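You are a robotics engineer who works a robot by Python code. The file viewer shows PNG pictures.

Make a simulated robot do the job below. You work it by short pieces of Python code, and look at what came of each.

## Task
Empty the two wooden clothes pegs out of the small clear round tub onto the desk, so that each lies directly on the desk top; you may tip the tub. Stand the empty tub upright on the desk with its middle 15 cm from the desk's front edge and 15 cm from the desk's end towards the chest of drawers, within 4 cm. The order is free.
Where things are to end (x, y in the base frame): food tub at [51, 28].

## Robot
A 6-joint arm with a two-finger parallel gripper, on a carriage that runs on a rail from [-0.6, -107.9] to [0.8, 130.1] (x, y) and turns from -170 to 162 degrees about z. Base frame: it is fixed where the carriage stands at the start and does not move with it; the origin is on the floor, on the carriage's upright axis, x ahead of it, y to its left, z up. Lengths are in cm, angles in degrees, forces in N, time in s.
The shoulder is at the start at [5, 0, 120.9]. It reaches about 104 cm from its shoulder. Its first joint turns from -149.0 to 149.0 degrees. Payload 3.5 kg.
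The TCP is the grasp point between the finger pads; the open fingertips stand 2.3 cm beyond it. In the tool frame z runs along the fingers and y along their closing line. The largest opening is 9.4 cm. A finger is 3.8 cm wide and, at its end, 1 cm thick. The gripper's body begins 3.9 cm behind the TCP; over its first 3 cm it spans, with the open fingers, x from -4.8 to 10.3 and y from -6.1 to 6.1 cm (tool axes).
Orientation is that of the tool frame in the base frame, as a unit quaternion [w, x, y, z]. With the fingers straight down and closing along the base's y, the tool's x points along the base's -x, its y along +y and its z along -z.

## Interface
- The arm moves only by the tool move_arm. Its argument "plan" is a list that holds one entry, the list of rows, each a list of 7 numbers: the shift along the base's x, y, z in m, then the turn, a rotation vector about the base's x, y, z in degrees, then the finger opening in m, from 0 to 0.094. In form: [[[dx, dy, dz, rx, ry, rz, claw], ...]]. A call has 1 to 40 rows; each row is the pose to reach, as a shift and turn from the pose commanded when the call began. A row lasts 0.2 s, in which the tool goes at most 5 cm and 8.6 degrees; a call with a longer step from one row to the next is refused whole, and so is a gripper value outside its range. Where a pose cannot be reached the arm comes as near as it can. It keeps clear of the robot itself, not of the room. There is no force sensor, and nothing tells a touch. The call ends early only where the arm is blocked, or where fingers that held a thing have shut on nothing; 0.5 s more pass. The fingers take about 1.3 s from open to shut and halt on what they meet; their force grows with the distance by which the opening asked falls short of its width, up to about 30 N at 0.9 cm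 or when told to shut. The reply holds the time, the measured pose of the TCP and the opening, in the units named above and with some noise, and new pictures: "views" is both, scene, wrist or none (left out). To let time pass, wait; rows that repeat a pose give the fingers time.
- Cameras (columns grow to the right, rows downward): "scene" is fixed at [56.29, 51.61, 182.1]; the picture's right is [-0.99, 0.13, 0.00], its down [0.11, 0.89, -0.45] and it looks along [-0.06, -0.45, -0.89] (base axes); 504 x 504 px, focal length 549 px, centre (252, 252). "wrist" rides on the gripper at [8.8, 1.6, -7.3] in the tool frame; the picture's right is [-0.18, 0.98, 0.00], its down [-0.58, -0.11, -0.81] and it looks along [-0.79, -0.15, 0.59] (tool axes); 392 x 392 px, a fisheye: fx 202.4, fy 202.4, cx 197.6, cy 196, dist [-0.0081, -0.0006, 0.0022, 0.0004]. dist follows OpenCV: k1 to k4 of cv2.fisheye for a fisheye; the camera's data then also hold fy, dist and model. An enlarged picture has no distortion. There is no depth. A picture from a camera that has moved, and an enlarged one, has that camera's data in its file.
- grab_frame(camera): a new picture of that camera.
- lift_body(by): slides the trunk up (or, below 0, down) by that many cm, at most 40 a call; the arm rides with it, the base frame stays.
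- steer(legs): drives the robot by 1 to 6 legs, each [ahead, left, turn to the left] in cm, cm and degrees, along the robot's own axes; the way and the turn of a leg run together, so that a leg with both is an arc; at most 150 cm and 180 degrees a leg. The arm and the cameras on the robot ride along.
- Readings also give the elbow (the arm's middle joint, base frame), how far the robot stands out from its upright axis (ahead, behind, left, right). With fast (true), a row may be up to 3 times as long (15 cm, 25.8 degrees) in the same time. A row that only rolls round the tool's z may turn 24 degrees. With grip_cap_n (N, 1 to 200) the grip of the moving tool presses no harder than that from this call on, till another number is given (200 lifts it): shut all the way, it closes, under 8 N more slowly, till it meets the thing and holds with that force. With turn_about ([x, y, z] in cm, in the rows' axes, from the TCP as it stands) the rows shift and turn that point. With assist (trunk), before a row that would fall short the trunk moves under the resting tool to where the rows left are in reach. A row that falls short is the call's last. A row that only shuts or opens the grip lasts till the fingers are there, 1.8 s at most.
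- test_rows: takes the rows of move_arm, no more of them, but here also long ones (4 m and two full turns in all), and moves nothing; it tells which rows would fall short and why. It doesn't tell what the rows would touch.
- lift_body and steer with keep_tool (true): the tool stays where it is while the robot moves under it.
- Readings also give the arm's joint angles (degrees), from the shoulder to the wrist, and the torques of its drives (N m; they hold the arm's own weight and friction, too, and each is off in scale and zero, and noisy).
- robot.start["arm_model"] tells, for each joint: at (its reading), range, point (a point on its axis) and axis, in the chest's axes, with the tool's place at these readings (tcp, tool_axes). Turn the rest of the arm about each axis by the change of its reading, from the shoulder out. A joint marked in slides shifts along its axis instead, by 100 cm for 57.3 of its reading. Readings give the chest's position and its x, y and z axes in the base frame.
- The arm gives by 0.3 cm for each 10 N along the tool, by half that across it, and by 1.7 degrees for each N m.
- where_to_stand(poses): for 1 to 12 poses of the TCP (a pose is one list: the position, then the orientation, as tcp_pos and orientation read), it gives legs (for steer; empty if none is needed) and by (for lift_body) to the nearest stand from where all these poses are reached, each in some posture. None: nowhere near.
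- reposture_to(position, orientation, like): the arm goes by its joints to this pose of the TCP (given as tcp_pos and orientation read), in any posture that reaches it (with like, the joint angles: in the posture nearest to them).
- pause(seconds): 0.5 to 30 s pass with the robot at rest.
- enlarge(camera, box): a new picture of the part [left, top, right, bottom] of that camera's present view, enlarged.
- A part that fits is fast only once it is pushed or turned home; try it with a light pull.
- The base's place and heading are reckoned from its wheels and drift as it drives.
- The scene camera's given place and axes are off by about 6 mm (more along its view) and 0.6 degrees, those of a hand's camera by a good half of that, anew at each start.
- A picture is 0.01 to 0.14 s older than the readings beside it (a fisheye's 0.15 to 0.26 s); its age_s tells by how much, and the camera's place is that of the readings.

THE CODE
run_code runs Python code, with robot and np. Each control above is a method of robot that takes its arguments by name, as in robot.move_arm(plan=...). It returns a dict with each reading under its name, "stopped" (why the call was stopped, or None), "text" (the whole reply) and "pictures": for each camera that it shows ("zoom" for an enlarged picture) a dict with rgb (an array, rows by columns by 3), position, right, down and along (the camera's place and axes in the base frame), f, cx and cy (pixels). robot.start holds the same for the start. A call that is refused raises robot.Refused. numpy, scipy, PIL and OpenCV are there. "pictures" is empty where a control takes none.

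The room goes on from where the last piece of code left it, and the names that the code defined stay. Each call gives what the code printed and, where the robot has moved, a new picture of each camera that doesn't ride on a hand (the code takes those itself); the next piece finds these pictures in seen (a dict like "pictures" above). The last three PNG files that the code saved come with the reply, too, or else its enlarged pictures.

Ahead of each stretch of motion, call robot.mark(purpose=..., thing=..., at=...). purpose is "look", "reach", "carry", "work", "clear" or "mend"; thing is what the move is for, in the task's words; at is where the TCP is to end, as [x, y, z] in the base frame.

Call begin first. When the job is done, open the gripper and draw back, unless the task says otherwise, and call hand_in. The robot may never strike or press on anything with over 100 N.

Request:
begin()

```text
The code runs in /workdir/runs/start0.
time: 0.0
tcp_pos: [33.44, 42.95, 103.81]
orientation: [0.001, 0.0, 1.0, -0.001]
width: 9.42
joint angles: [-56.6, 0.0, 3.7, 2.8, 0.0, -90.0, 56.6]
joint torques: [-0.08, 0.01, 0.22, 0.0, -0.01, -0.01, 0.0]
elbow: [28.04, 34.48, 120.86]
trunk travel left (down, up): [-73.4, 23.6]
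robot x, y, heading: [-0.17, -0.11, -0.2]
stands out: [38.4, 21.8, 151.1, 129.0]
chest position: [0.01, -0.06, 120.98]
chest axes: [[1.0, 0.0, 0.0], [0.0, 1.0, 0.0], [0.0, 0.0, 1.0]]
at 0 s; pictures: scene
```

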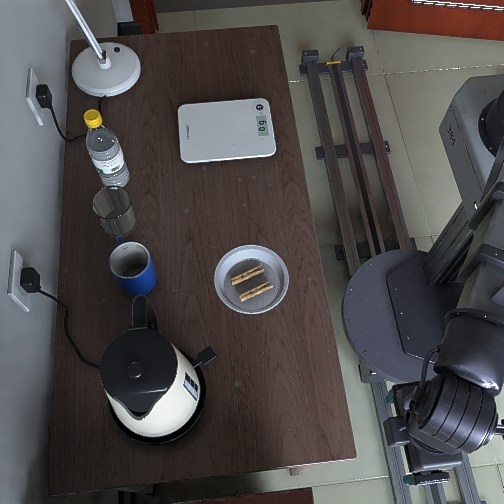

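```python
import json
s=robot.start
for k,v in s.items():
    if k not in('pictures',): print(k, v)
for k,v in s['pictures'].items():
    print(k,{a:b for a,b in v.items() if a!='rgb'})
from PIL import Image
z=robot.enlarge(camera='scene',box=[200,230,300,330])
print({a:b for a,b in z['pictures']['zoom'].items() if a!='rgb'}, z['pictures']['zoom']['rgb'].shape)
w=robot.grab_frame(camera='wrist')
print({a:b for a,b in w['pictures']['wrist'].items() if a!='rgb'})
Image.fromarray(z['pictures']['zoom']['rgb']).save('z.png')
Image.fromarray(w['pictures']['wrist']['rgb']).save('w.png')
Image.fromarray(s['pictures']['scene']['rgb']).resize((1008,1008),Image.LANCZOS).save('s.png')
```

```text
stopped None
text time: 0.0
tcp_pos: [33.44, 42.95, 103.81]
orientation: [0.001, 0.0, 1.0, -0.001]
width: 9.42
joint angles: [-56.6, 0.0, 3.7, 2.8, 0.0, -90.0, 56.6]
joint torques: [-0.08, 0.01, 0.22, 0.0, -0.01, -0.01, 0.0]
elbow: [28.04, 34.48, 120.86]
trunk travel left (down, up): [-73.4, 23.6]
robot x, y, heading: [-0.17, -0.11, -0.2]
stands out: [38.4, 21.8, 151.1, 129.0]
chest position: [0.01, -0.06, 120.98]
chest axes: [[1.0, 0.0, 0.0], [0.0, 1.0, 0.0], [0.0, 0.0, 1.0]]
time 0.0
tcp_pos [33.44, 42.95, 103.81]
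orientation [0.001, 0.0, 1.0, -0.001]
width 9.42
joint angles [-56.6, 0.0, 3.7, 2.8, 0.0, -90.0, 56.6]
joint torques [-0.08, 0.01, 0.22, 0.0, -0.01, -0.01, 0.0]
elbow [28.04, 34.48, 120.86]
trunk travel left (down, up) [-73.4, 23.6]
robot x, y, heading [-0.17, -0.11, -0.2]
stands out [38.4, 21.8, 151.1, 129.0]
chest position [0.01, -0.06, 120.98]
chest axes [[1.0, 0.0, 0.0], [0.0, 1.0, 0.0], [0.0, 0.0, 1.0]]
arm_model {'at': [-56.57, 0.0, 3.7, 2.81, 0.0, -90.0, 56.57], 'range': [[-147.0, 147.0], [0.0, 0.0], [0.0, 14.0], [0.0, 14.0], [-164.0, 164.0], [-115.0, 115.0], [-172.0, 172.0]], 'point': [[5.0, 0.0, -11.0], [5.0, 0.0, 0.0], [23.99, 28.76, 0.0], [27.79, 34.53, 0.0], [27.79, 34.53, 0.0], [33.3, 42.87, 0.0], [33.3, 42.87, -6.5]], 'axis': [[0.0, 0.0, -1.0], [0.0, 0.0, 0.0], [0.5509, 0.8346, 0.0], [0.5509, 0.8346, 0.0], [0.5509, 0.8346, 0.0], [0.8346, -0.5509, 0.0], [0.0, 0.0, -1.0]], 'slides': [False, False, True, True, False, False, False], 'tcp': [33.3, 42.88, -17.2], 'tool_axes': [[-1.0, -0.0001, 0.0], [-0.0001, 1.0, 0.0], [0.0, 0.0, -1.0]]}
scene {'position': array([ 56.29,  51.61, 182.1 ]), 'right': array([-0.9921,  0.1256,  0.    ]), 'down': array([ 0.1122,  0.8863, -0.4493]), 'along': array([-0.0564, -0.4457, -0.8934]), 'f': 549.4, 'cx': 252.0, 'cy': 252.0, 'age_s': 0.042}
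wrist {'position': array([ 24.5 ,  44.56, 111.03]), 'right': array([ 0.1855,  0.9826, -0.0022]), 'down': array([ 0.5819, -0.108 ,  0.8061]), 'along': array([ 0.7918, -0.151 , -0.5918]), 'f': 202.4, 'cx': 197.6, 'cy': 196.0, 'fy': 202.4, 'dist': array([-0.0081, -0.0006,  0.0022,  0.0004]), 'model': 'fisheye', 'age_s': 0.19}
{'position': array([ 56.29,  51.61, 182.1 ]), 'right': array([-0.9921,  0.1256,  0.    ]), 'down': array([ 0.1122,  0.8863, -0.4493]), 'along': array([-0.0564, -0.4457, -0.8934]), 'f': 2769.1, 'cx': 262.1, 'cy': 110.9, 'age_s': 0.042} (504, 504, 3)
{'position': array([ 24.5 ,  44.56, 111.03]), 'right': array([ 0.1855,  0.9826, -0.0022]), 'down': array([ 0.5819, -0.108 ,  0.8061]), 'along': array([ 0.7918, -0.151 , -0.5918]), 'f': 202.4, 'cx': 197.6, 'cy': 196.0, 'fy': 202.4, 'dist': array([-0.0081, -0.0006,  0.0022,  0.0004]), 'model': 'fisheye', 'age_s': 0.19}
at 0 s; pictures: z.png, w.png, s.png
```

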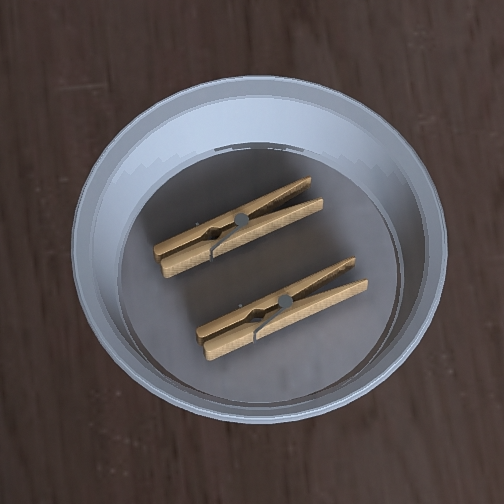

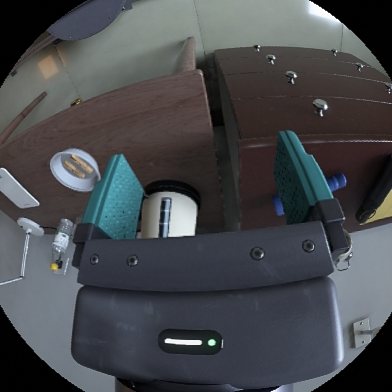

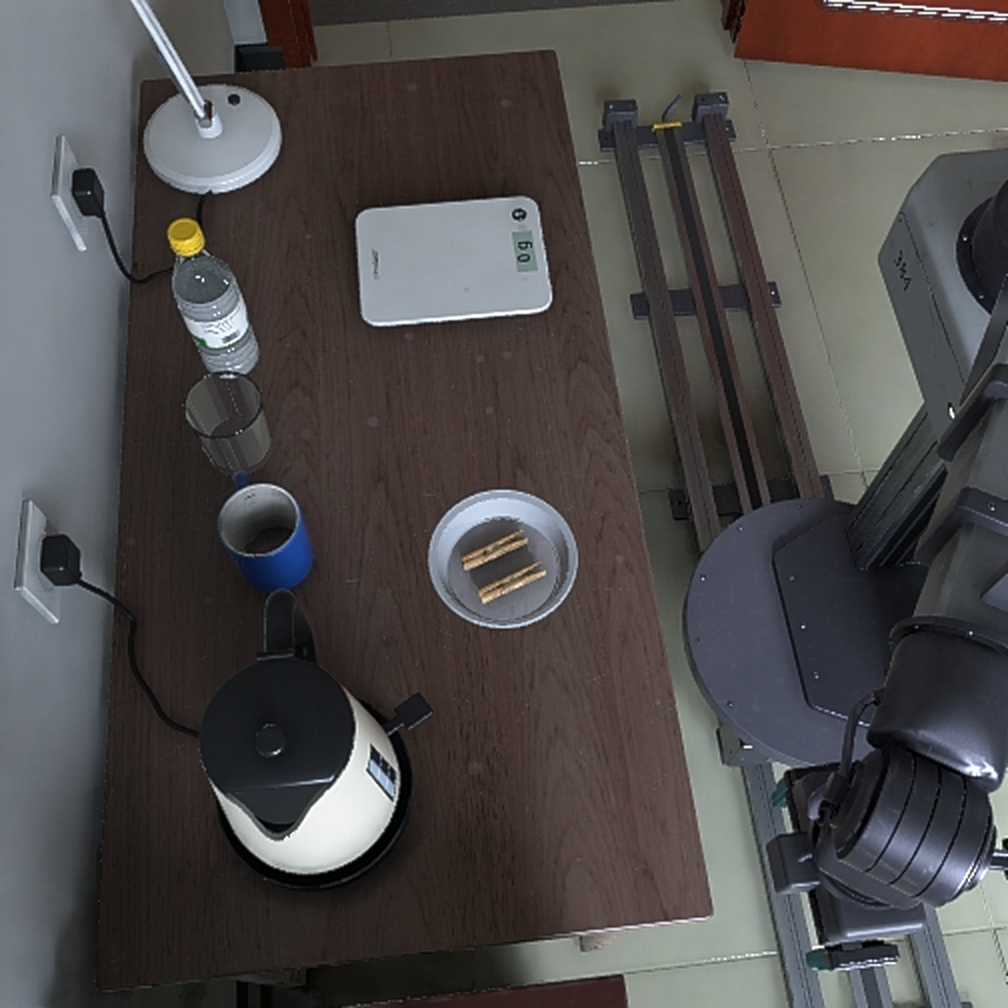

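```python
import cv2
from scipy.spatial.transform import Rotation as R
def ray(p,u,v):
    if p.get('model')=='fisheye':
        K=np.array([[p['f'],0,p['cx']],[0,p['fy'],p['cy']],[0,0,1]])
        xd=(u-p['cx'])/p['f']; yd=(v-p['cy'])/p['fy']
        td=np.hypot(xd,yd); t=td; k=p['dist']
        for i in range(20):
            t=td/(1+k[0]*t**2+k[1]*t**4+k[2]*t**6+k[3]*t**8)
        d=np.array([np.sin(t)*xd/max(td,1e-9),np.sin(t)*yd/max(td,1e-9),np.cos(t)])
    else:
        d=np.array([(u-p['cx'])/p['f'],(v-p['cy'])/p.get('fy',p['f']),1])
    d=d[0]*np.array(p['right'])+d[1]*np.array(p['down'])+d[2]*np.array(p['along'])
    return np.array(p['position'],float),d/np.linalg.norm(d)
def onz(p,u,v,z):
    o,d=ray(p,u,v); return o+d*(z-o[2])/d[2]
def tri(*obs):
    A=np.zeros((3,3));b=np.zeros(3);rs=[ray(*x) for x in obs]
    for o,d in rs:
        M=np.eye(3)-np.outer(d,d);A+=M;b+=M@o
    X=np.linalg.solve(A,b)
    return X,[np.linalg.norm(np.cross(X-o,d)) for o,d in rs]
def proj(p,X):
    X=np.atleast_2d(X)-np.array(p['position'])
    x=X@np.array(p['right']);y=X@np.array(p['down']);z=X@np.array(p['along'])
    if p.get('model')=='fisheye':
        r=np.hypot(x,y);t=np.arctan2(r,z);k=p['dist']
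        td=t*(1+k[0]*t**2+k[1]*t**4+k[2]*t**6+k[3]*t**8)
        return np.c_[p['cx']+p['f']*td*x/r,p['cy']+p['fy']*td*y/r]
    return np.c_[p['cx']+p['f']*x/z,p['cy']+p.get('fy',p['f'])*y/z]
S0=s['pictures']['scene'];W0=w['pictures']['wrist'];Z0=z['pictures']['zoom']
def zoom(cam,box,name):
    p=robot.enlarge(camera=cam,box=box)['pictures']['zoom']
    Image.fromarray(p['rgb']).save(name);return p
ZW1=zoom('wrist',[40,135,110,205],'a.png')
ZW2=zoom('wrist',[165,35,235,105],'b.png')
ZS2=zoom('scene',[280,404,380,504],'c.png')
print({a:b for a,b in ZW1.items() if a!='rgb'},ZW1['rgb'].shape)
print(tri((S0,356,458),(W0,201,70)))
print(tri((S0,252,279),(W0,75,170)))
```

```text
{'position': array([ 24.5 ,  44.56, 111.03]), 'right': array([ 0.1855,  0.9826, -0.0022]), 'down': array([ 0.5819, -0.108 ,  0.8061]), 'along': array([ 0.7918, -0.151 , -0.5918]), 'f': 681.1, 'cx': 707.2, 'cy': 313.3, 'age_s': 0.19} (392, 392, 3)
(array([35.9575519 , 42.75843686, 75.33747671]), [np.float64(0.15712924595820243), np.float64(0.15712924595819147)])
(array([50.76251283,  6.42497582, 78.49063058]), [np.float64(0.374572878479182), np.float64(0.3745728784791952)])
at 0 s; pictures: a.png, b.png, c.png
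```

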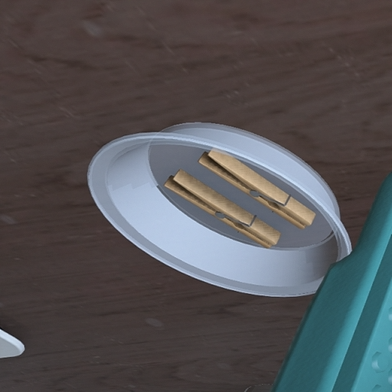

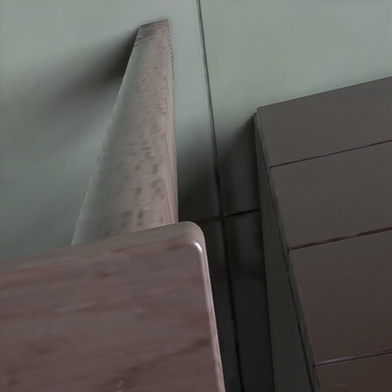

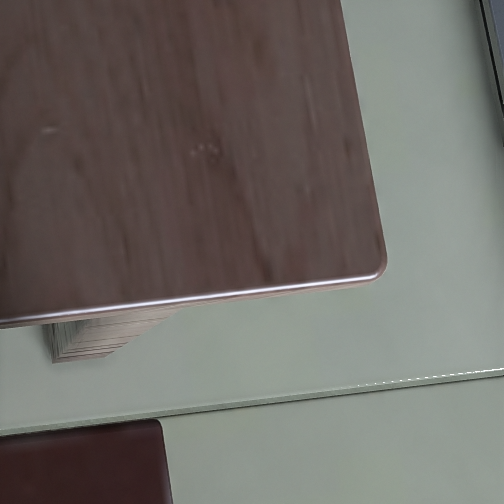

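```python
print('corner',tri((ZS2,385,272),(ZW2,200,228)))
from scipy.optimize import least_squares
rimS=[(72,250),(260,76),(447,250),(262,423),(126,125),(394,126),(128,373),(394,373)]
for zz in (78,79,80,81):
    P=np.array([onz(Z0,*q,zz) for q in rimS])
    f=least_squares(lambda c:np.hypot(*(P[:,:2]-c[:2]).T)-c[2],[50,6,7]);print(zz,f.x.round(2),f.fun.round(2))
rimW=[(87,172),(100,147),(140,132),(110,225),(170,270),(230,291),(290,297),(320,289),(352,245)]
for zz in (78,79,80,81):
    P=np.array([onz(ZW1,*q,zz) for q in rimW])
    f=least_squares(lambda c:np.hypot(*(P[:,:2]-c[:2]).T)-c[2],[50,6,7]);print(zz,f.x.round(2),f.fun.round(2))
# peg features
print('peg A(-y) tail1',tri((Z0,311,178),(ZW1,167,177)))
print('peg A tail2',tri((Z0,323,199),(ZW1,177,173)))
print('peg B tail1',tri((Z0,355,259),(ZW1,202,155)))
print('peg B tail2',tri((Z0,367,281),(ZW1,212,151)))
for n,q,zz in [('deskFR',(356,458),75),('deskFL',(277,25),75),('deskBL',(71,40),75),('deskBR',(48,495),75),('kettle base r',(207,395),76),('kettle base l',(108,400),76),('kettle base bot',(160,445),76),('lever',(215,355),77),('lever',(215,355),80),('scale',(275,152),76),('scale2',(182,162),76),('mug',(140,278),75)]:
    print(n,onz(S0,*q,zz).round(1))
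for q in [(155,252),(165,268),(311,178),(323,199),(241,219),(197,330),(207,348),(355,259),(367,281),(286,301)]:
    print(q,onz(Z0,*q,76.3).round(2))
botS=[(118,275),(260,149),(398,275),(260,403),(160,185),(360,187)]
P=np.array([onz(Z0,*q,75.3) for q in botS]);f=least_squares(lambda c:np.hypot(*(P[:,:2]-c[:2]).T)-c[2],[50,6,7]);print(f.x,f.fun)
```

```text
corner (array([35.94627251, 42.81550653, 75.65895982]), [np.float64(0.18462781667580175), np.float64(0.18462781667581027)])
78 [50.58  5.73  7.77] [-0.06 -0.01 -0.09  0.03  0.06  0.03 -0.01  0.05]
79 [50.63  6.17  7.7 ] [-0.06 -0.01 -0.08  0.03  0.05  0.03 -0.01  0.05]
80 [50.69  6.61  7.62] [-0.06 -0.01 -0.08  0.03  0.05  0.03 -0.01  0.05]
81 [50.74  7.05  7.55] [-0.06 -0.01 -0.08  0.03  0.05  0.03 -0.01  0.05]
78 [52.5   4.9   8.09] [-0.22 -0.07  0.17 -0.08  0.28  0.12 -0.05 -0.32  0.17]
79 [51.65  6.1   7.85] [-0.21 -0.07  0.17 -0.08  0.27  0.12 -0.05 -0.31  0.16]
80 [50.81  7.3   7.6 ] [-0.21 -0.07  0.16 -0.07  0.26  0.12 -0.05 -0.3   0.16]
81 [49.96  8.5   7.36] [-0.2  -0.07  0.16 -0.07  0.26  0.11 -0.04 -0.3   0.15]
peg A(-y) tail1 (array([48.28979723,  2.8965386 , 76.96370734]), [np.float64(0.4148416030159702), np.float64(0.4148416030159796)])
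peg A tail2 (array([47.95605977,  4.04226638, 77.16652742]), [np.float64(0.4454899173724541), np.float64(0.44548991737246046)])
peg B tail1 (array([46.97442201,  6.86051322, 77.13188417]), [np.float64(0.3980767806747669), np.float64(0.398076780674771)])
peg B tail2 (array([46.64456964,  8.00508961, 77.37801071]), [np.float64(0.3990317542446597), np.float64(0.39903175424466464)])
deskFR [35.9 42.6 75. ]
deskFL [ 33.9 -70.4  75. ]
deskBL [ 90.1 -71.7  75. ]
deskBR [91.8 41.8 75. ]
kettle base r [62. 28. 76.]
kettle base l [80.7 26.5 76. ]
kettle base bot [71.3 35.9 76. ]
lever [59.7 20.6 77. ]
lever [59.6 21.5 80. ]
scale [ 40.8 -27.1  76. ]
scale2 [ 63.  -26.9  76. ]
mug [74.   1.3 75. ]
(155, 252) [54.87  4.8  76.3 ]
(165, 268) [54.53  5.57 76.3 ]
(311, 178) [47.96  2.24 76.3 ]
(323, 199) [47.59  3.27 76.3 ]
(241, 219) [51.13  3.75 76.3 ]
(197, 330) [53.53  8.5  76.3 ]
(207, 348) [53.22  9.34 76.3 ]
(355, 259) [46.64  6.16 76.3 ]
(367, 281) [46.29  7.21 76.3 ]
(286, 301) [49.74  7.68 76.3 ]
[50.66057371  5.85220885  5.83899208] [ 0.04344938 -0.06409567  0.01829917 -0.0378661   0.00221623  0.037997  ]
at 0 s; pictures: none, as the robot has not moved
```

```python
Z1=zoom('scene',[210,238,294,322],'a.png')
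Image.fromarray(Z1['rgb']).resize((1008,1008),Image.LANCZOS).save('a.png')
ZW3=zoom('wrist',[45,140,105,200],'b.png')
Image.fromarray(ZW3['rgb']).resize((1176,1176),Image.LANCZOS).save('b.png')
Z2=zoom('scene',[90,290,260,460],'c.png')
cur=np.array(s['tcp_pos'])
def row(p,rv,wd): return [*((np.array(p)-cur)/100),*rv,wd]
rows=[row([50.7,16.5,88],[-18,0,0],.04),row([50.7,13.3,78.8],[-18,0,0],.04),row([50.7,9,89],[30,0,0],.0),row([50.7,-2,91],[95,0,0],.0),row([51,35,81],[-18,0,0],.0)]
print(robot.test_rows(plan=[rows])['text'])
```

```text
would fall short: row 1, 2, 3, 4, 5 (row 1: the arm can't take that pose from this posture; short by 35.1 cm and 18.0 degrees; no clear posture reaches the last pose from here; with assist the robot looks for a place from which the rows are in reach)
at 0 s; pictures: scene, a.png, b.png, c.png
```

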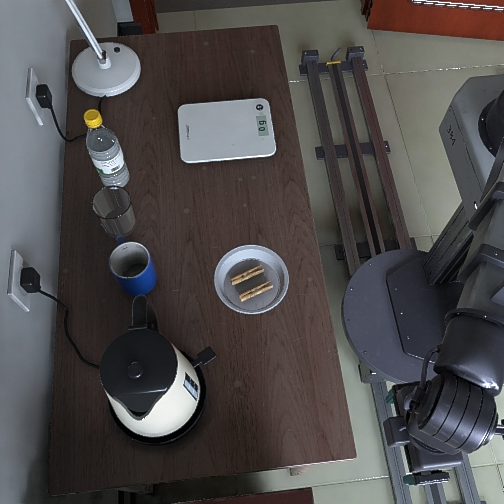

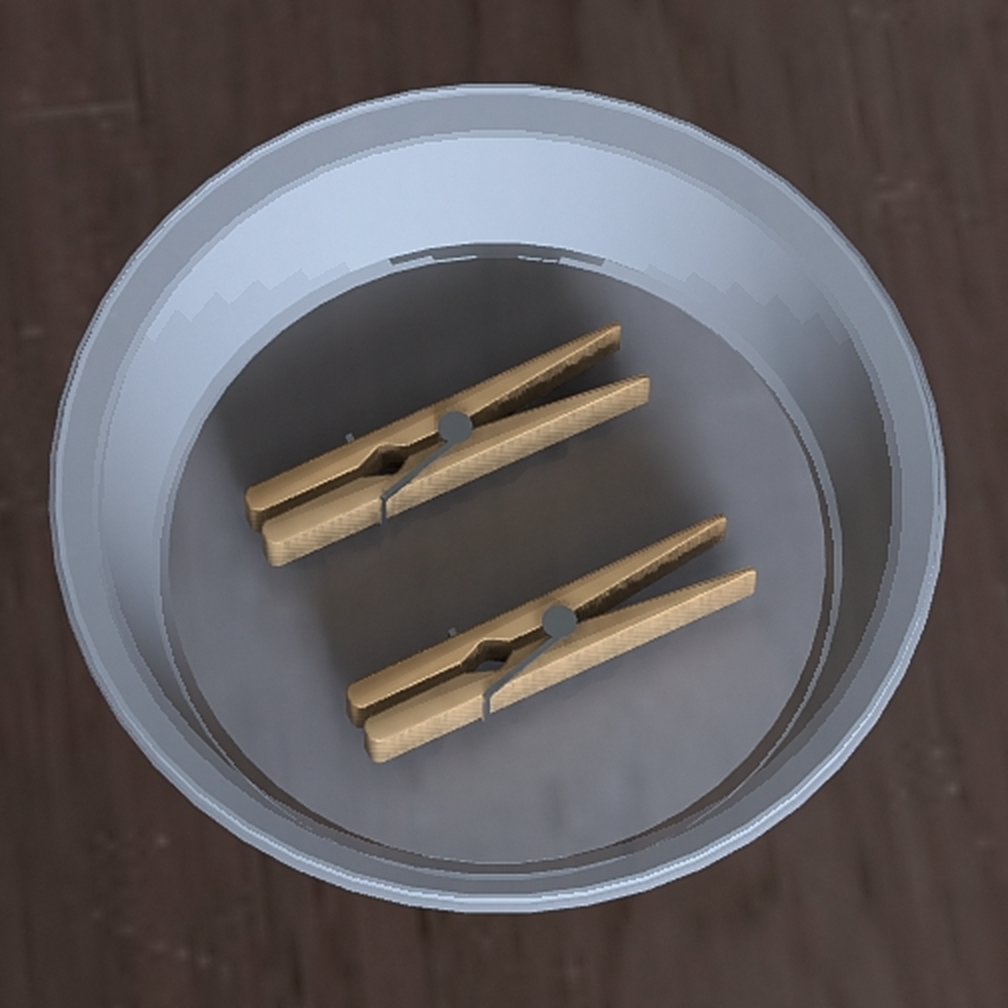

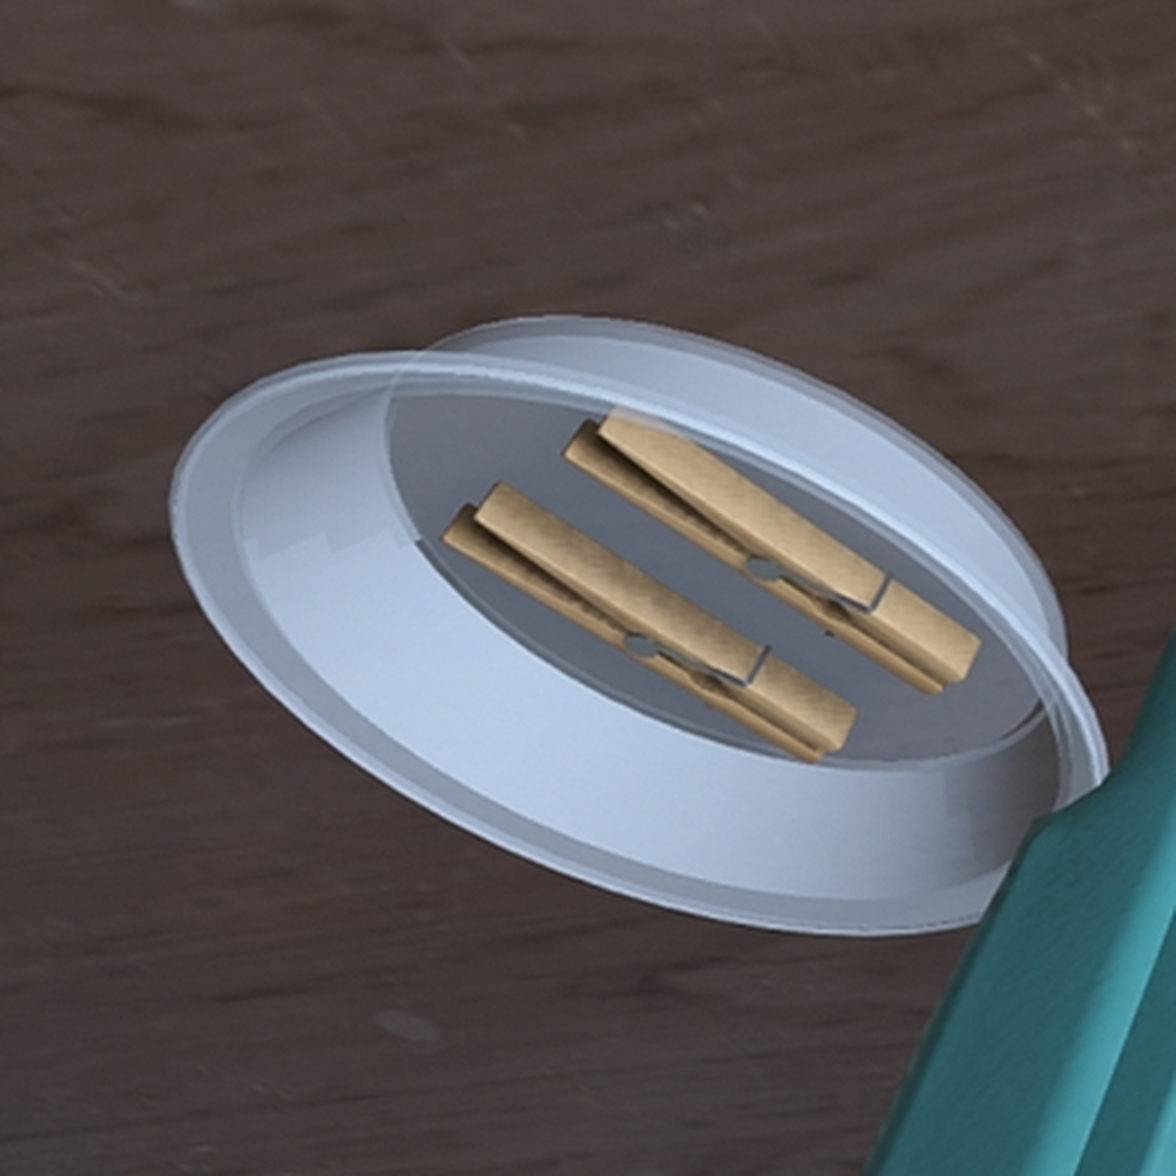

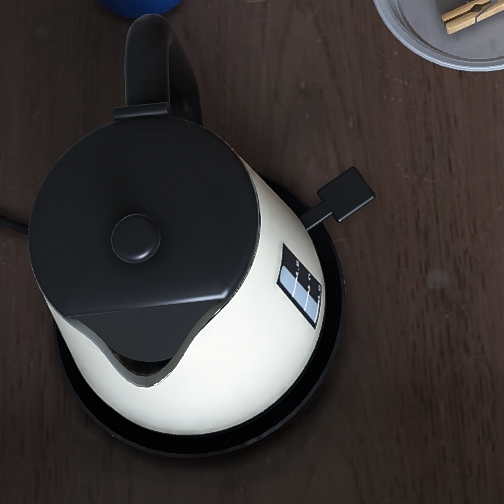

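```python
def T(rows):
    try: return robot.test_rows(plan=[rows])['text']
    except robot.Refused as e: return 'REF '+str(e)
for dz in (-1,-2,-3,-5,-8,-12,-16,-25,3,5,10):
    print(dz,T([[0,0,dz/100,0,0,0,.09]]))
print(T([row([50.7,16.5,103.8],[0,0,0],.04)]))
print(T([row([50.7,16.5,104.6],[-18,0,0],.04)]))
print(T([row([50.7,16.5,104.6],[-18,0,0],.04),row([50.7,5,121],[90,0,0],.04)]))
def quat(Rm):
    q=Rm.as_quat();return [q[3],q[0],q[1],q[2]]
R0=R.from_quat([0,1,0,0])
def Rx(a): return R.from_rotvec([a,0,0],degrees=True)
poses=[[50.7,13.3,78.8]+quat(Rx(-18)*R0)]
print(robot.where_to_stand(poses=poses)['text'])
poses+=[[50.7,-2,91]+quat(Rx(90)*R0)]
print(robot.where_to_stand(poses=poses[1:])['text'])
print(robot.where_to_stand(poses=poses)['text'])
```

```text
-1 would fall short: row 1 (row 1: the arm can't take that pose from this posture; short by 1.0 cm and 0.0 degrees; no clear posture reaches the last pose from here; with assist the robot looks for a place from which the rows are in reach)
-2 would fall short: row 1 (row 1: the arm can't take that pose from this posture; short by 2.0 cm and 0.0 degrees; no clear posture reaches the last pose from here; with assist the robot looks for a place from which the rows are in reach)
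-3 would fall short: row 1 (row 1: the arm can't take that pose from this posture; short by 3.0 cm and 0.0 degrees; no clear posture reaches the last pose from here; with assist the robot looks for a place from which the rows are in reach)
-5 would fall short: row 1 (row 1: the arm can't take that pose from this posture; short by 4.9 cm and 0.0 degrees; the last pose is in reach with the trunk moved by -5.0 cm; with assist the robot looks for a place from which the rows are in reach)
-8 would fall short: row 1 (row 1: the arm can't take that pose from this posture; short by 7.9 cm and 0.0 degrees; no clear posture reaches the last pose from here; with assist the robot looks for a place from which the rows are in reach)
-12 would fall short: row 1 (row 1: the arm can't take that pose from this posture; short by 11.9 cm and 0.0 degrees; no clear posture reaches the last pose from here; with assist the robot looks for a place from which the rows are in reach)
-16 would fall short: row 1 (row 1: the arm can't take that pose from this posture; short by 15.9 cm and 0.0 degrees; no clear posture reaches the last pose from here; with assist the robot looks for a place from which the rows are in reach)
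-25 would fall short: row 1 (row 1: the arm can't take that pose from this posture; short by 24.9 cm and 0.0 degrees; the last pose is in reach with the trunk moved by -25.0 cm; with assist the robot looks for a place from which the rows are in reach)
3 would fall short: row 1 (row 1: the arm can't take that pose from this posture; short by 3.0 cm and 0.0 degrees; no clear posture reaches the last pose from here; with assist the robot looks for a place from which the rows are in reach)
5 would fall short: row 1 (row 1: the arm can't take that pose from this posture; short by 5.1 cm and 0.0 degrees; the last pose is in reach with the trunk moved by 5.0 cm; with assist the robot looks for a place from which the rows are in reach)
10 would fall short: row 1 (row 1: the arm can't take that pose from this posture; short by 10.1 cm and 0.0 degrees; the last pose is in reach with the trunk moved by 10.0 cm; with assist the robot looks for a place from which the rows are in reach)
every row is in reach
every row is in reach
would fall short: row 2 (row 2: the arm can't take that pose from this posture; short by 19.9 cm and 107.0 degrees; another posture of the arm reaches the last pose; with assist the robot looks for a place from which the rows are in reach)
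legs: None
by: None
legs: [[-0.04, -6.83, 0.0]]
by: -30.0
legs: None
by: None
at 0 s; pictures: scene
```

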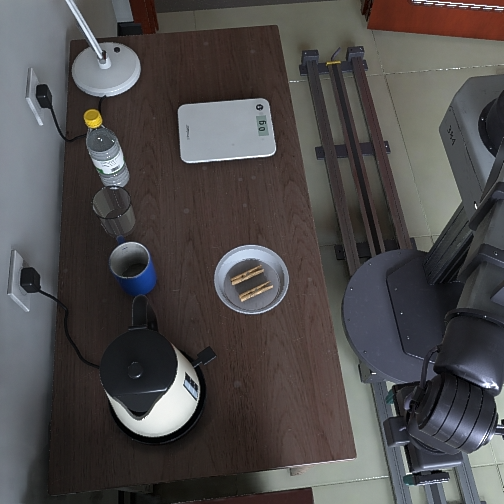

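```python
def zoom2(cam,box,name,k=2):
    p=robot.enlarge(camera=cam,box=box)['pictures']['zoom']
    im=Image.fromarray(p['rgb']);im.resize((im.width*k,im.height*k),Image.LANCZOS).save(name);return p
FL0=zoom2('wrist',[75,145,175,245],'a.png')
FR0=zoom2('wrist',[250,122,350,222],'b.png')
print(T([row([50.6,5.9,103.81],[0,0,19],.07)]))
for n,p in (('L',FL0),('R',FR0)):
    sg=-1 if n=='L' else 1
    pts=np.array([[cur[0]+dx,cur[1]+sg*(4.71+dy),cur[2]-2.3] for dx in(-1.9,1.9) for dy in (0,1)])
    print(n,(proj(p,pts)*2).round())
```

```text
every row is in reach
L [[407.  89.]
 [309. 105.]
 [571. 341.]
 [491. 351.]]
R [[149. 179.]
 [253. 162.]
 [109. 433.]
 [190. 423.]]
at 0 s; pictures: scene, a.png, b.png
```

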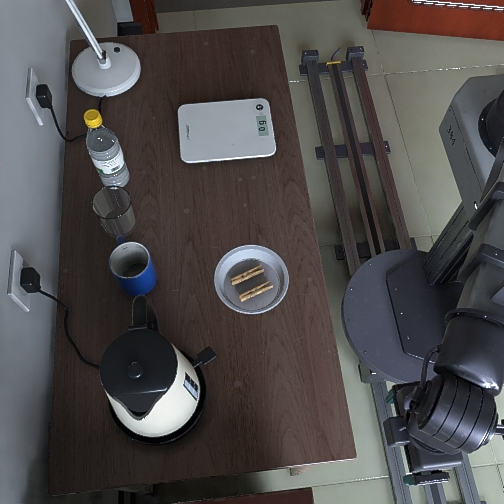

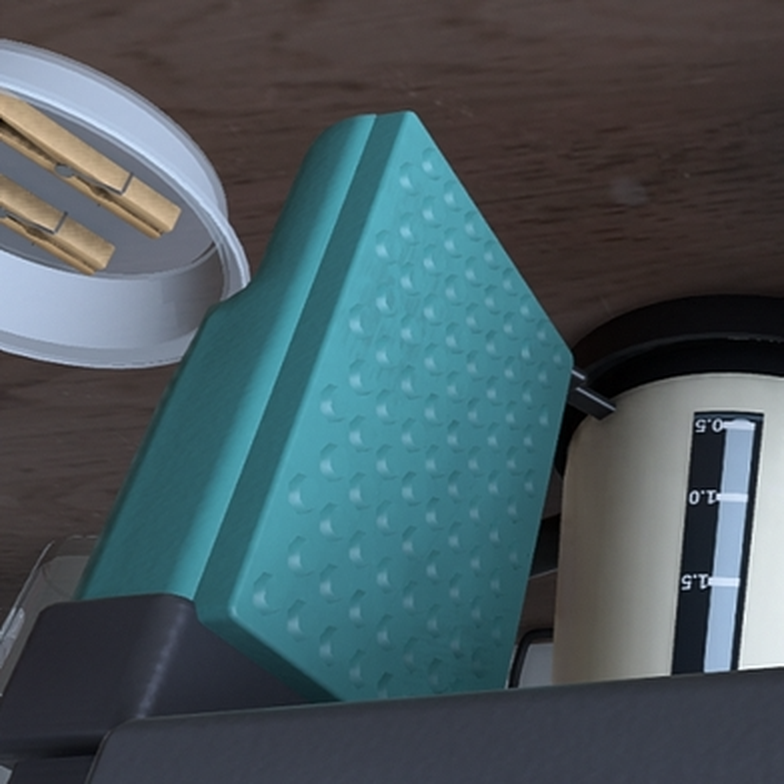

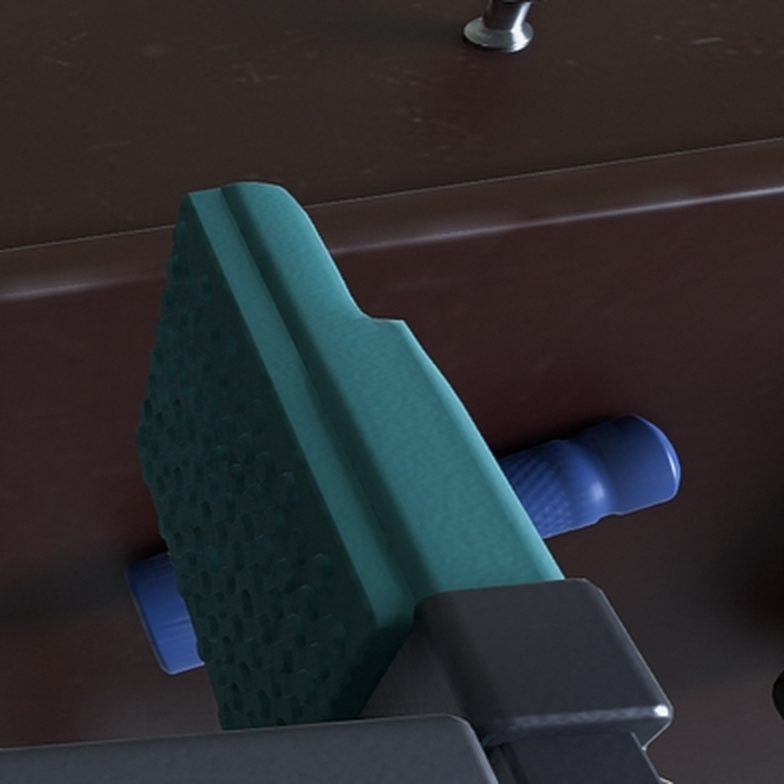

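```python
CP=np.array(s['tcp_pos'],float); CR=R0; CW=9.4   # commanded pose
def Rz(a): return R.from_rotvec([0,0,a],degrees=True)
L=17.2
def wristpt(P,Rm): return P-L*Rm.apply([0,0,1])
def ease(n):
    t=np.arange(1,n+1)/n; return t*t*(3-2*t)
def plan_to(xy,Rt,wd,n):
    W0_=wristpt(CP,CR); zt=Rt.apply([0,0,1]); W1=np.array([xy[0]-L*zt[0],xy[1]-L*zt[1],W0_[2]])
    rv=(Rt*CR.inv()).as_rotvec(); rows=[]
    for e in ease(n):
        Ri=R.from_rotvec(rv*e); P=W0_+(W1-W0_)*e+L*(Ri*CR).apply([0,0,1])
        rows.append([*((P-CP)/100),*np.degrees(rv*e),(CW+(wd-CW)*e)/100])
    return [list(map(float,r)) for r in rows],P
def go(xy,Rt,wd,n,**kw):
    global CP,CR,CW
    rows,P=plan_to(xy,Rt,wd,n)
    t=T(rows)
    if 'every row' not in t: print('TEST',t); return None
    r=robot.move_arm(plan=[rows],**kw); CP,CR,CW=P,Rt,wd
    print(r['text']); return r
def lift(by):
    global CP
    r=robot.lift_body(by=by); CP=CP+[0,0,by]; print(r['text']); return r
robot.mark(purpose='reach',thing='the two wooden clothes pegs',at=[50.6,6.1,78.2])
r1=go([50.6,6.1],Rz(19)*R0,7.0,14)
W1=robot.grab_frame(camera='wrist')['pictures']['wrist']
Image.fromarray(W1['rgb']).resize((784,784),Image.LANCZOS).save('w.png')
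print(proj(W1,[50.6,6,76]))
```

```text
time: 3.2
tcp_pos: [50.37, 6.01, 103.78]
orientation: [0.001, -0.164, 0.986, 0.0]
width: 6.97
joint angles: [-7.5, 0.0, 2.1, 1.3, 0.0, -89.9, -11.4]
joint torques: [-0.47, 0.08, 0.18, 0.18, -0.07, 0.05, 0.04]
elbow: [40.33, 4.56, 120.59]
joints allow a turn about the tool's z of: [180.0, -160.0]
trunk travel left (down, up): [-73.4, 23.6]
robot x, y, heading: [-0.17, -0.11, -0.2]
stands out: [55.5, 21.9, 151.1, 129.0]
chest position: [0.01, -0.07, 120.98]
chest axes: [[1.0, 0.0, 0.0], [0.0, 1.0, 0.0001], [0.0, -0.0001, 1.0]]
[[197.72313116  58.48718446]]
at 3 s; pictures: scene, w.png
```

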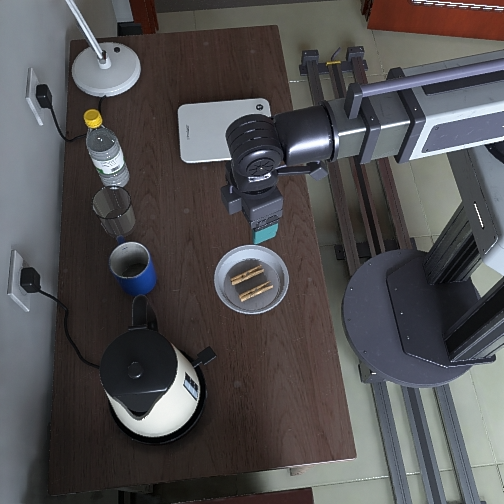

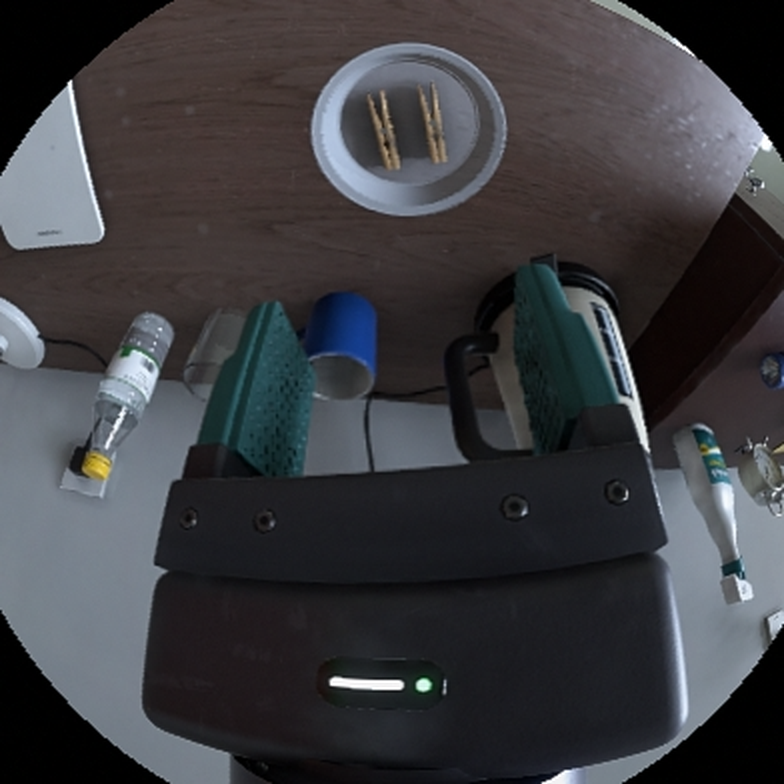

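```python
P1=zoom2('wrist',[150,10,260,120],'a.png',3)
FL1=zoom2('wrist',[95,140,195,240],'b.png')
FR1=zoom2('wrist',[230,122,330,222],'c.png')
print({a:b for a,b in P1.items() if a!='rgb'})
```

```text
{'position': array([ 41.53,   4.64, 110.91]), 'right': array([-1.442e-01,  9.895e-01,  5.000e-04]), 'down': array([0.5847, 0.0848, 0.8069]), 'along': array([ 0.7983,  0.1166, -0.5908]), 'f': 390.3, 'cx': 172.5, 'cy': 545.8, 'age_s': 0.188}
at 3 s; pictures: a.png, b.png, c.png
```

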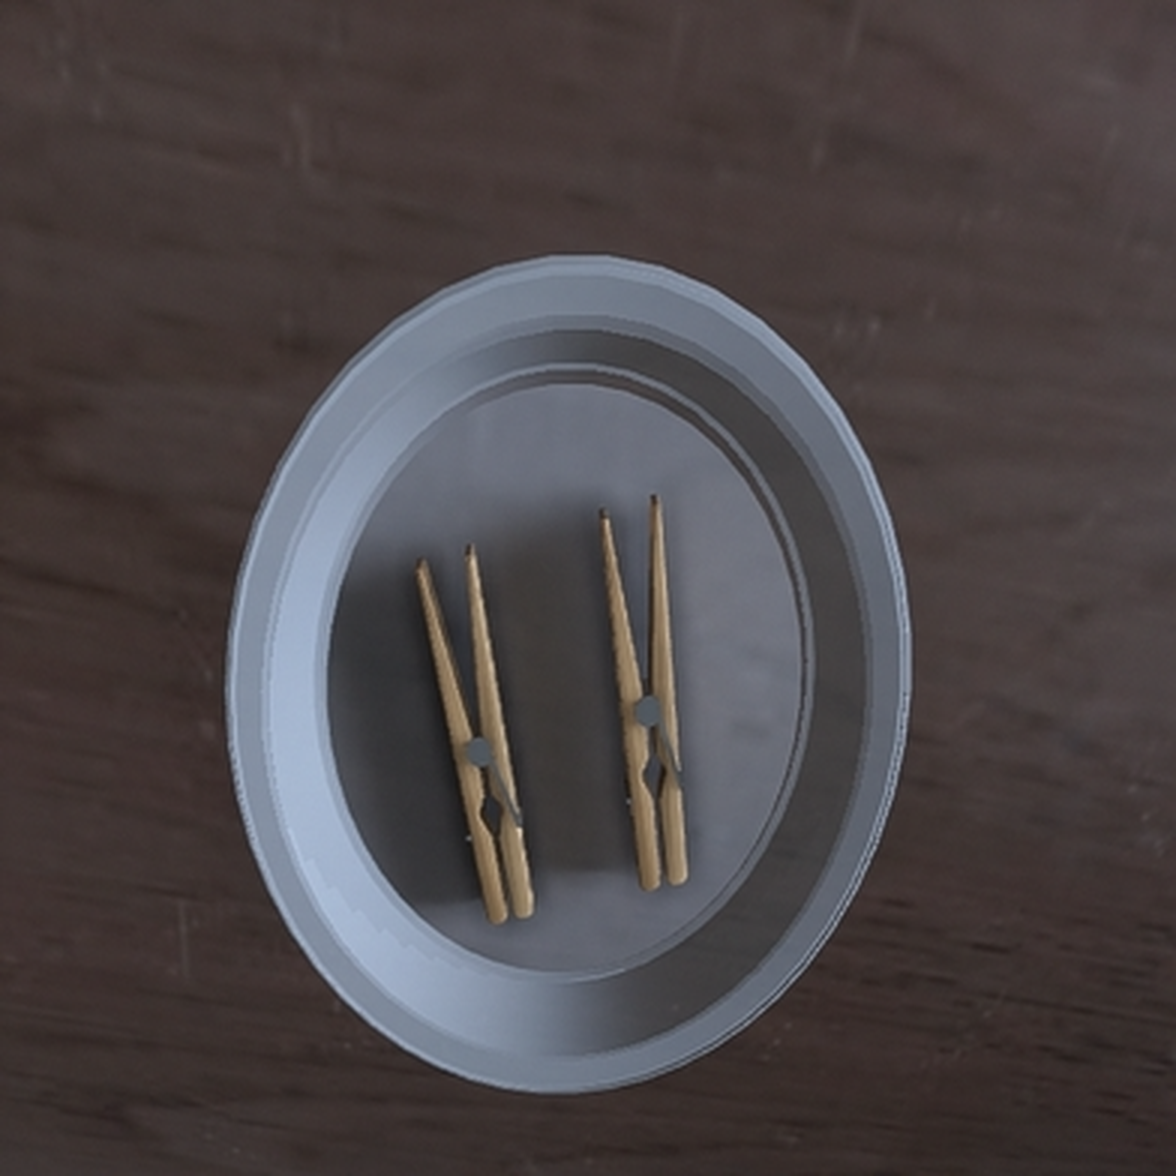

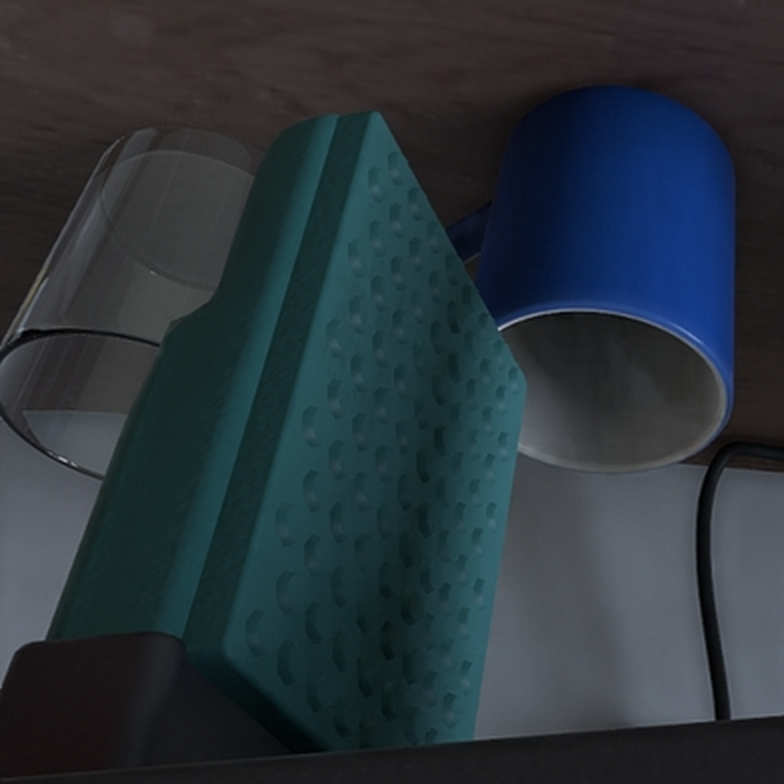

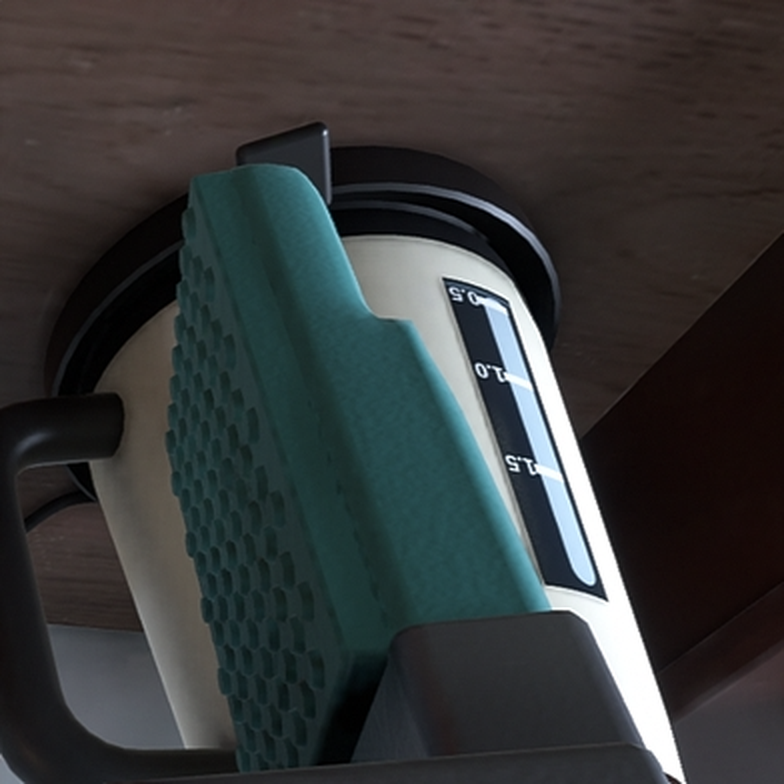

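```python
def q2R(q): return R.from_quat([q[1],q[2],q[3],q[0]])
# nominal wrist cam in tool frame
def camR(p): return np.c_[p['right'],p['down'],p['along']]
Rct=R.from_matrix([R0.inv().as_matrix()@camR(W0),(Rz(19)*R0).inv().as_matrix()@camR(W1)]).mean().as_matrix()
tct=np.array([8.8,1.6,-7.3])
print(Rct.T.round(4))
def px(u,v,k): return ((u+.5)/k-.5,(v+.5)/k-.5)
def wcorr(p,c,n=np.zeros(6),tool=False):
    q=dict(p)
    if tool: Rt=np.eye(3);pos=tct
    else: Rt=camR(p)@Rct.T;pos=np.array(p['position'])
    M=R.from_rotvec(n[3:],degrees=True).as_matrix()@Rt@R.from_rotvec(c[3:],degrees=True).as_matrix()@Rct
    q['position']=pos+Rt@c[:3]+n[:3];q['right'],q['down'],q['along']=M.T;return q
def scorr(p,c):
    q=dict(p);M=R.from_rotvec(c[3:],degrees=True).as_matrix()@camR(p)
    q['position']=np.array(p['position'])+c[:3];q['right'],q['down'],q['along']=M.T;return q
names=['sA','sB','tA1','tA2','tB1','tB2','nA1','nA2','nB1','nB2']
OBS=[('w',0,ZW3,3,dict(zip(names,[(640,646),(764,570),(444,540),(476,518),(566,456),(600,431),(816,761),(836,752),(936,692),(958,683)]))),
('w',1,P1,3,dict(zip(names,[(479,752),(648,711),(422,571),(471,556),(604,520),(654,504),(498,923),(524,918),(650,891),(679,885)]))),
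('s',0,Z1,2,dict(zip(names,[(454,427),(559,621),(618,326),(647,378),(723,517),(753,571),(248,497),(267,531),(350,700),(369,735)])))]
FING=[(FL0,9.4,-1,1,(413,111)),(FL0,9.4,-1,-1,(574,359)),(FR0,9.4,1,1,(187,193)),(FR0,9.4,1,-1,(140,440)),
(FL1,7.0,-1,1,(377,110)),(FL1,7.0,-1,-1,(527,381)),(FR1,7.0,1,1,(193,177)),(FR1,7.0,1,-1,(169,447))]
def BA():
    nv=1+max(o[1] for o in OBS)
    def res(x):
        cw,cs,hw,tz=x[:6],x[6:12],x[12],x[13];N=x[14:14+6*nv].reshape(nv,6);X=x[14+6*nv:].reshape(-1,3)
        r=[cw[:3]/.3,cw[3:]/.35,cs[:3]/.6,cs[3:]/.6,[(hw-1.9)/.1,(tz-2.3)/.05],(N[:,:3]/.06).ravel(),(N[:,3:]/.1).ravel()]
        for kind,vi,p,k,d in OBS:
            q=wcorr(p,cw,N[vi]) if kind=='w' else scorr(p,cs)
            for n,uv in d.items(): r.append((proj(q,X[names.index(n)])[0]-px(*uv,k))/.8)
        for p,wd,sy,sx,uv in FING:
            r.append((proj(wcorr(p,cw,tool=True),[sx*hw,sy*wd/2,tz])[0]-px(*uv,2))/1.5)
        return np.concatenate(r)
    x0=np.r_[np.zeros(12),1.9,2.3,np.zeros(6*nv),np.tile([50,6,76.5],len(names))]
    f=least_squares(res,x0);sd=np.sqrt(np.diag(np.linalg.inv(f.jac.T@f.jac)))
    print('cost',f.cost,'cw',f.x[:6].round(2),sd[:6].round(2),'cs',f.x[6:12].round(2),f.x[12:14].round(2))
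    X=f.x[14+6*nv:].reshape(-1,3)
    for n,a,b in zip(names,X,sd[14+6*nv:].reshape(-1,3)): print(n,a.round(2),b.round(2))
    return f.x[:6],f.x[6:12],f.x[14:14+6*nv].reshape(nv,6),dict(zip(names,X))
cw,cs,N,X=BA()
def circ(p,pts,k,zz):
    P=np.array([onz(p,*px(*q,k),zz) for q in pts])
    f=least_squares(lambda c:np.hypot(*(P[:,:2]-c[:2]).T)-c[2],[*P[:,:2].mean(0),7]);return f.x.round(2),np.abs(f.fun).max().round(2)
for zz in (78.5,79,79.5,80):
    print(zz,circ(wcorr(P1,cw,N[1]),[(226,700),(575,254),(912,660),(555,1093),(340,368),(790,350),(820,950),(320,975)],3,zz),
      circ(wcorr(ZW3,cw,N[0]),[(168,500),(390,351),(250,680),(500,855),(850,937),(1108,770),(215,405)],3,zz),
      circ(scorr(Z1,cs),[(50,505),(500,83),(945,505),(505,913)],2,zz))
for zz in (75,75.5,76,76.5):
    print(zz,circ(wcorr(P1,cw,N[1]),[(328,680),(575,384),(802,660),(565,972)],3,zz),circ(scorr(Z1,cs),[(170,570),(500,258),(826,560),(500,862)],2,zz))
```

```text
[[-1.857e-01  9.826e-01  9.000e-04]
 [-5.812e-01 -1.091e-01 -8.064e-01]
 [-7.923e-01 -1.503e-01  5.913e-01]]
cost 13.171887625507305 cw [-0.1  -0.25  0.53 -0.14  0.14  0.01] [0.05 0.05 0.07 0.18 0.29 0.13] cs [ 0.05 -0.54 -0.98  0.46  0.08  0.61] [1.8  2.28]
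sA [51.63  4.95 77.04] [0.14 0.13 0.21]
sB [50.27  8.76 77.06] [0.14 0.13 0.2 ]
tA1 [48.59  3.35 76.99] [0.14 0.13 0.21]
tA2 [48.21  4.39 76.98] [0.14 0.13 0.21]
tB1 [47.24  7.11 76.94] [0.14 0.12 0.2 ]
tB2 [46.86  8.13 76.9 ] [0.14 0.12 0.19]
nA1 [55.31  5.85 76.97] [0.14 0.13 0.22]
nA2 [55.05  6.54 77.05] [0.14 0.13 0.21]
nB1 [53.95  9.71 76.94] [0.14 0.13 0.2 ]
nB2 [53.7  10.42 77.04] [0.14 0.13 0.2 ]
78.5 (array([51.25,  6.96,  7.65]), np.float64(0.04)) (array([51.54,  6.3 ,  7.81]), np.float64(0.17)) (array([51.1 ,  6.76,  7.62]), np.float64(0.04))
79 (array([51.1 ,  6.92,  7.53]), np.float64(0.04)) (array([51.12,  6.89,  7.68]), np.float64(0.17)) (array([51.12,  6.98,  7.58]), np.float64(0.04))
79.5 (array([50.95,  6.88,  7.41]), np.float64(0.04)) (array([50.7 ,  7.49,  7.56]), np.float64(0.17)) (array([51.15,  7.2 ,  7.55]), np.float64(0.04))
80 (array([50.8 ,  6.84,  7.29]), np.float64(0.04)) (array([50.28,  8.08,  7.44]), np.float64(0.16)) (array([51.17,  7.41,  7.51]), np.float64(0.04))
75 (array([51.38,  7.02,  5.8 ]), np.float64(0.01)) (array([51.06,  6.54,  5.71]), np.float64(0.01))
75.5 (array([51.24,  6.99,  5.72]), np.float64(0.01)) (array([51.09,  6.75,  5.69]), np.float64(0.01))
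76 (array([51.1 ,  6.95,  5.64]), np.float64(0.01)) (array([51.11,  6.96,  5.66]), np.float64(0.01))
76.5 (array([50.97,  6.91,  5.56]), np.float64(0.01)) (array([51.14,  7.17,  5.63]), np.float64(0.01))
at 3 s; pictures: none, as the robot has not moved
```

```python
robot.mark(purpose='reach',thing='the two wooden clothes pegs',at=[51.0,6.85,78.5])
r2=lift(-21.8)
W2=robot.grab_frame(camera='wrist')['pictures']['wrist']
Image.fromarray(W2['rgb']).resize((784,784),Image.LANCZOS).save('w.png')
P2=zoom2('wrist',[125,65,285,225],'a.png',3)
print(P2['position'])
for n in names: print(n,(proj(wcorr(P2,cw),X[n])[0]*3+1).round())
```

```text
time: 6.1
tcp_pos: [50.33, 5.99, 81.92]
orientation: [0.001, -0.164, 0.986, -0.001]
width: 6.97
joint angles: [-7.5, 0.0, 2.1, 1.3, -0.1, -89.9, -11.3]
joint torques: [-0.15, 0.03, -0.06, -0.01, 0.01, -0.05, 0.02]
elbow: [40.53, 4.89, 98.98]
trunk travel left (down, up): [-51.6, 45.4]
robot x, y, heading: [-0.17, -0.11, -0.2]
stands out: [55.5, 21.9, 151.1, 129.0]
chest position: [0.06, 0.0, 99.12]
chest axes: [[1.0, 0.0, 0.0], [0.0, 1.0, 0.0], [0.0, 0.0, 1.0]]
[41.55  4.69 89.13]
sA [451. 708.]
sB [778. 657.]
tA1 [324. 460.]
tA2 [427. 438.]
tB1 [711. 381.]
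tB2 [824. 355.]
nA1 [488. 899.]
nA2 [536. 896.]
nB1 [761. 863.]
nB2 [814. 861.]
at 6 s; pictures: scene, w.png, a.png
```

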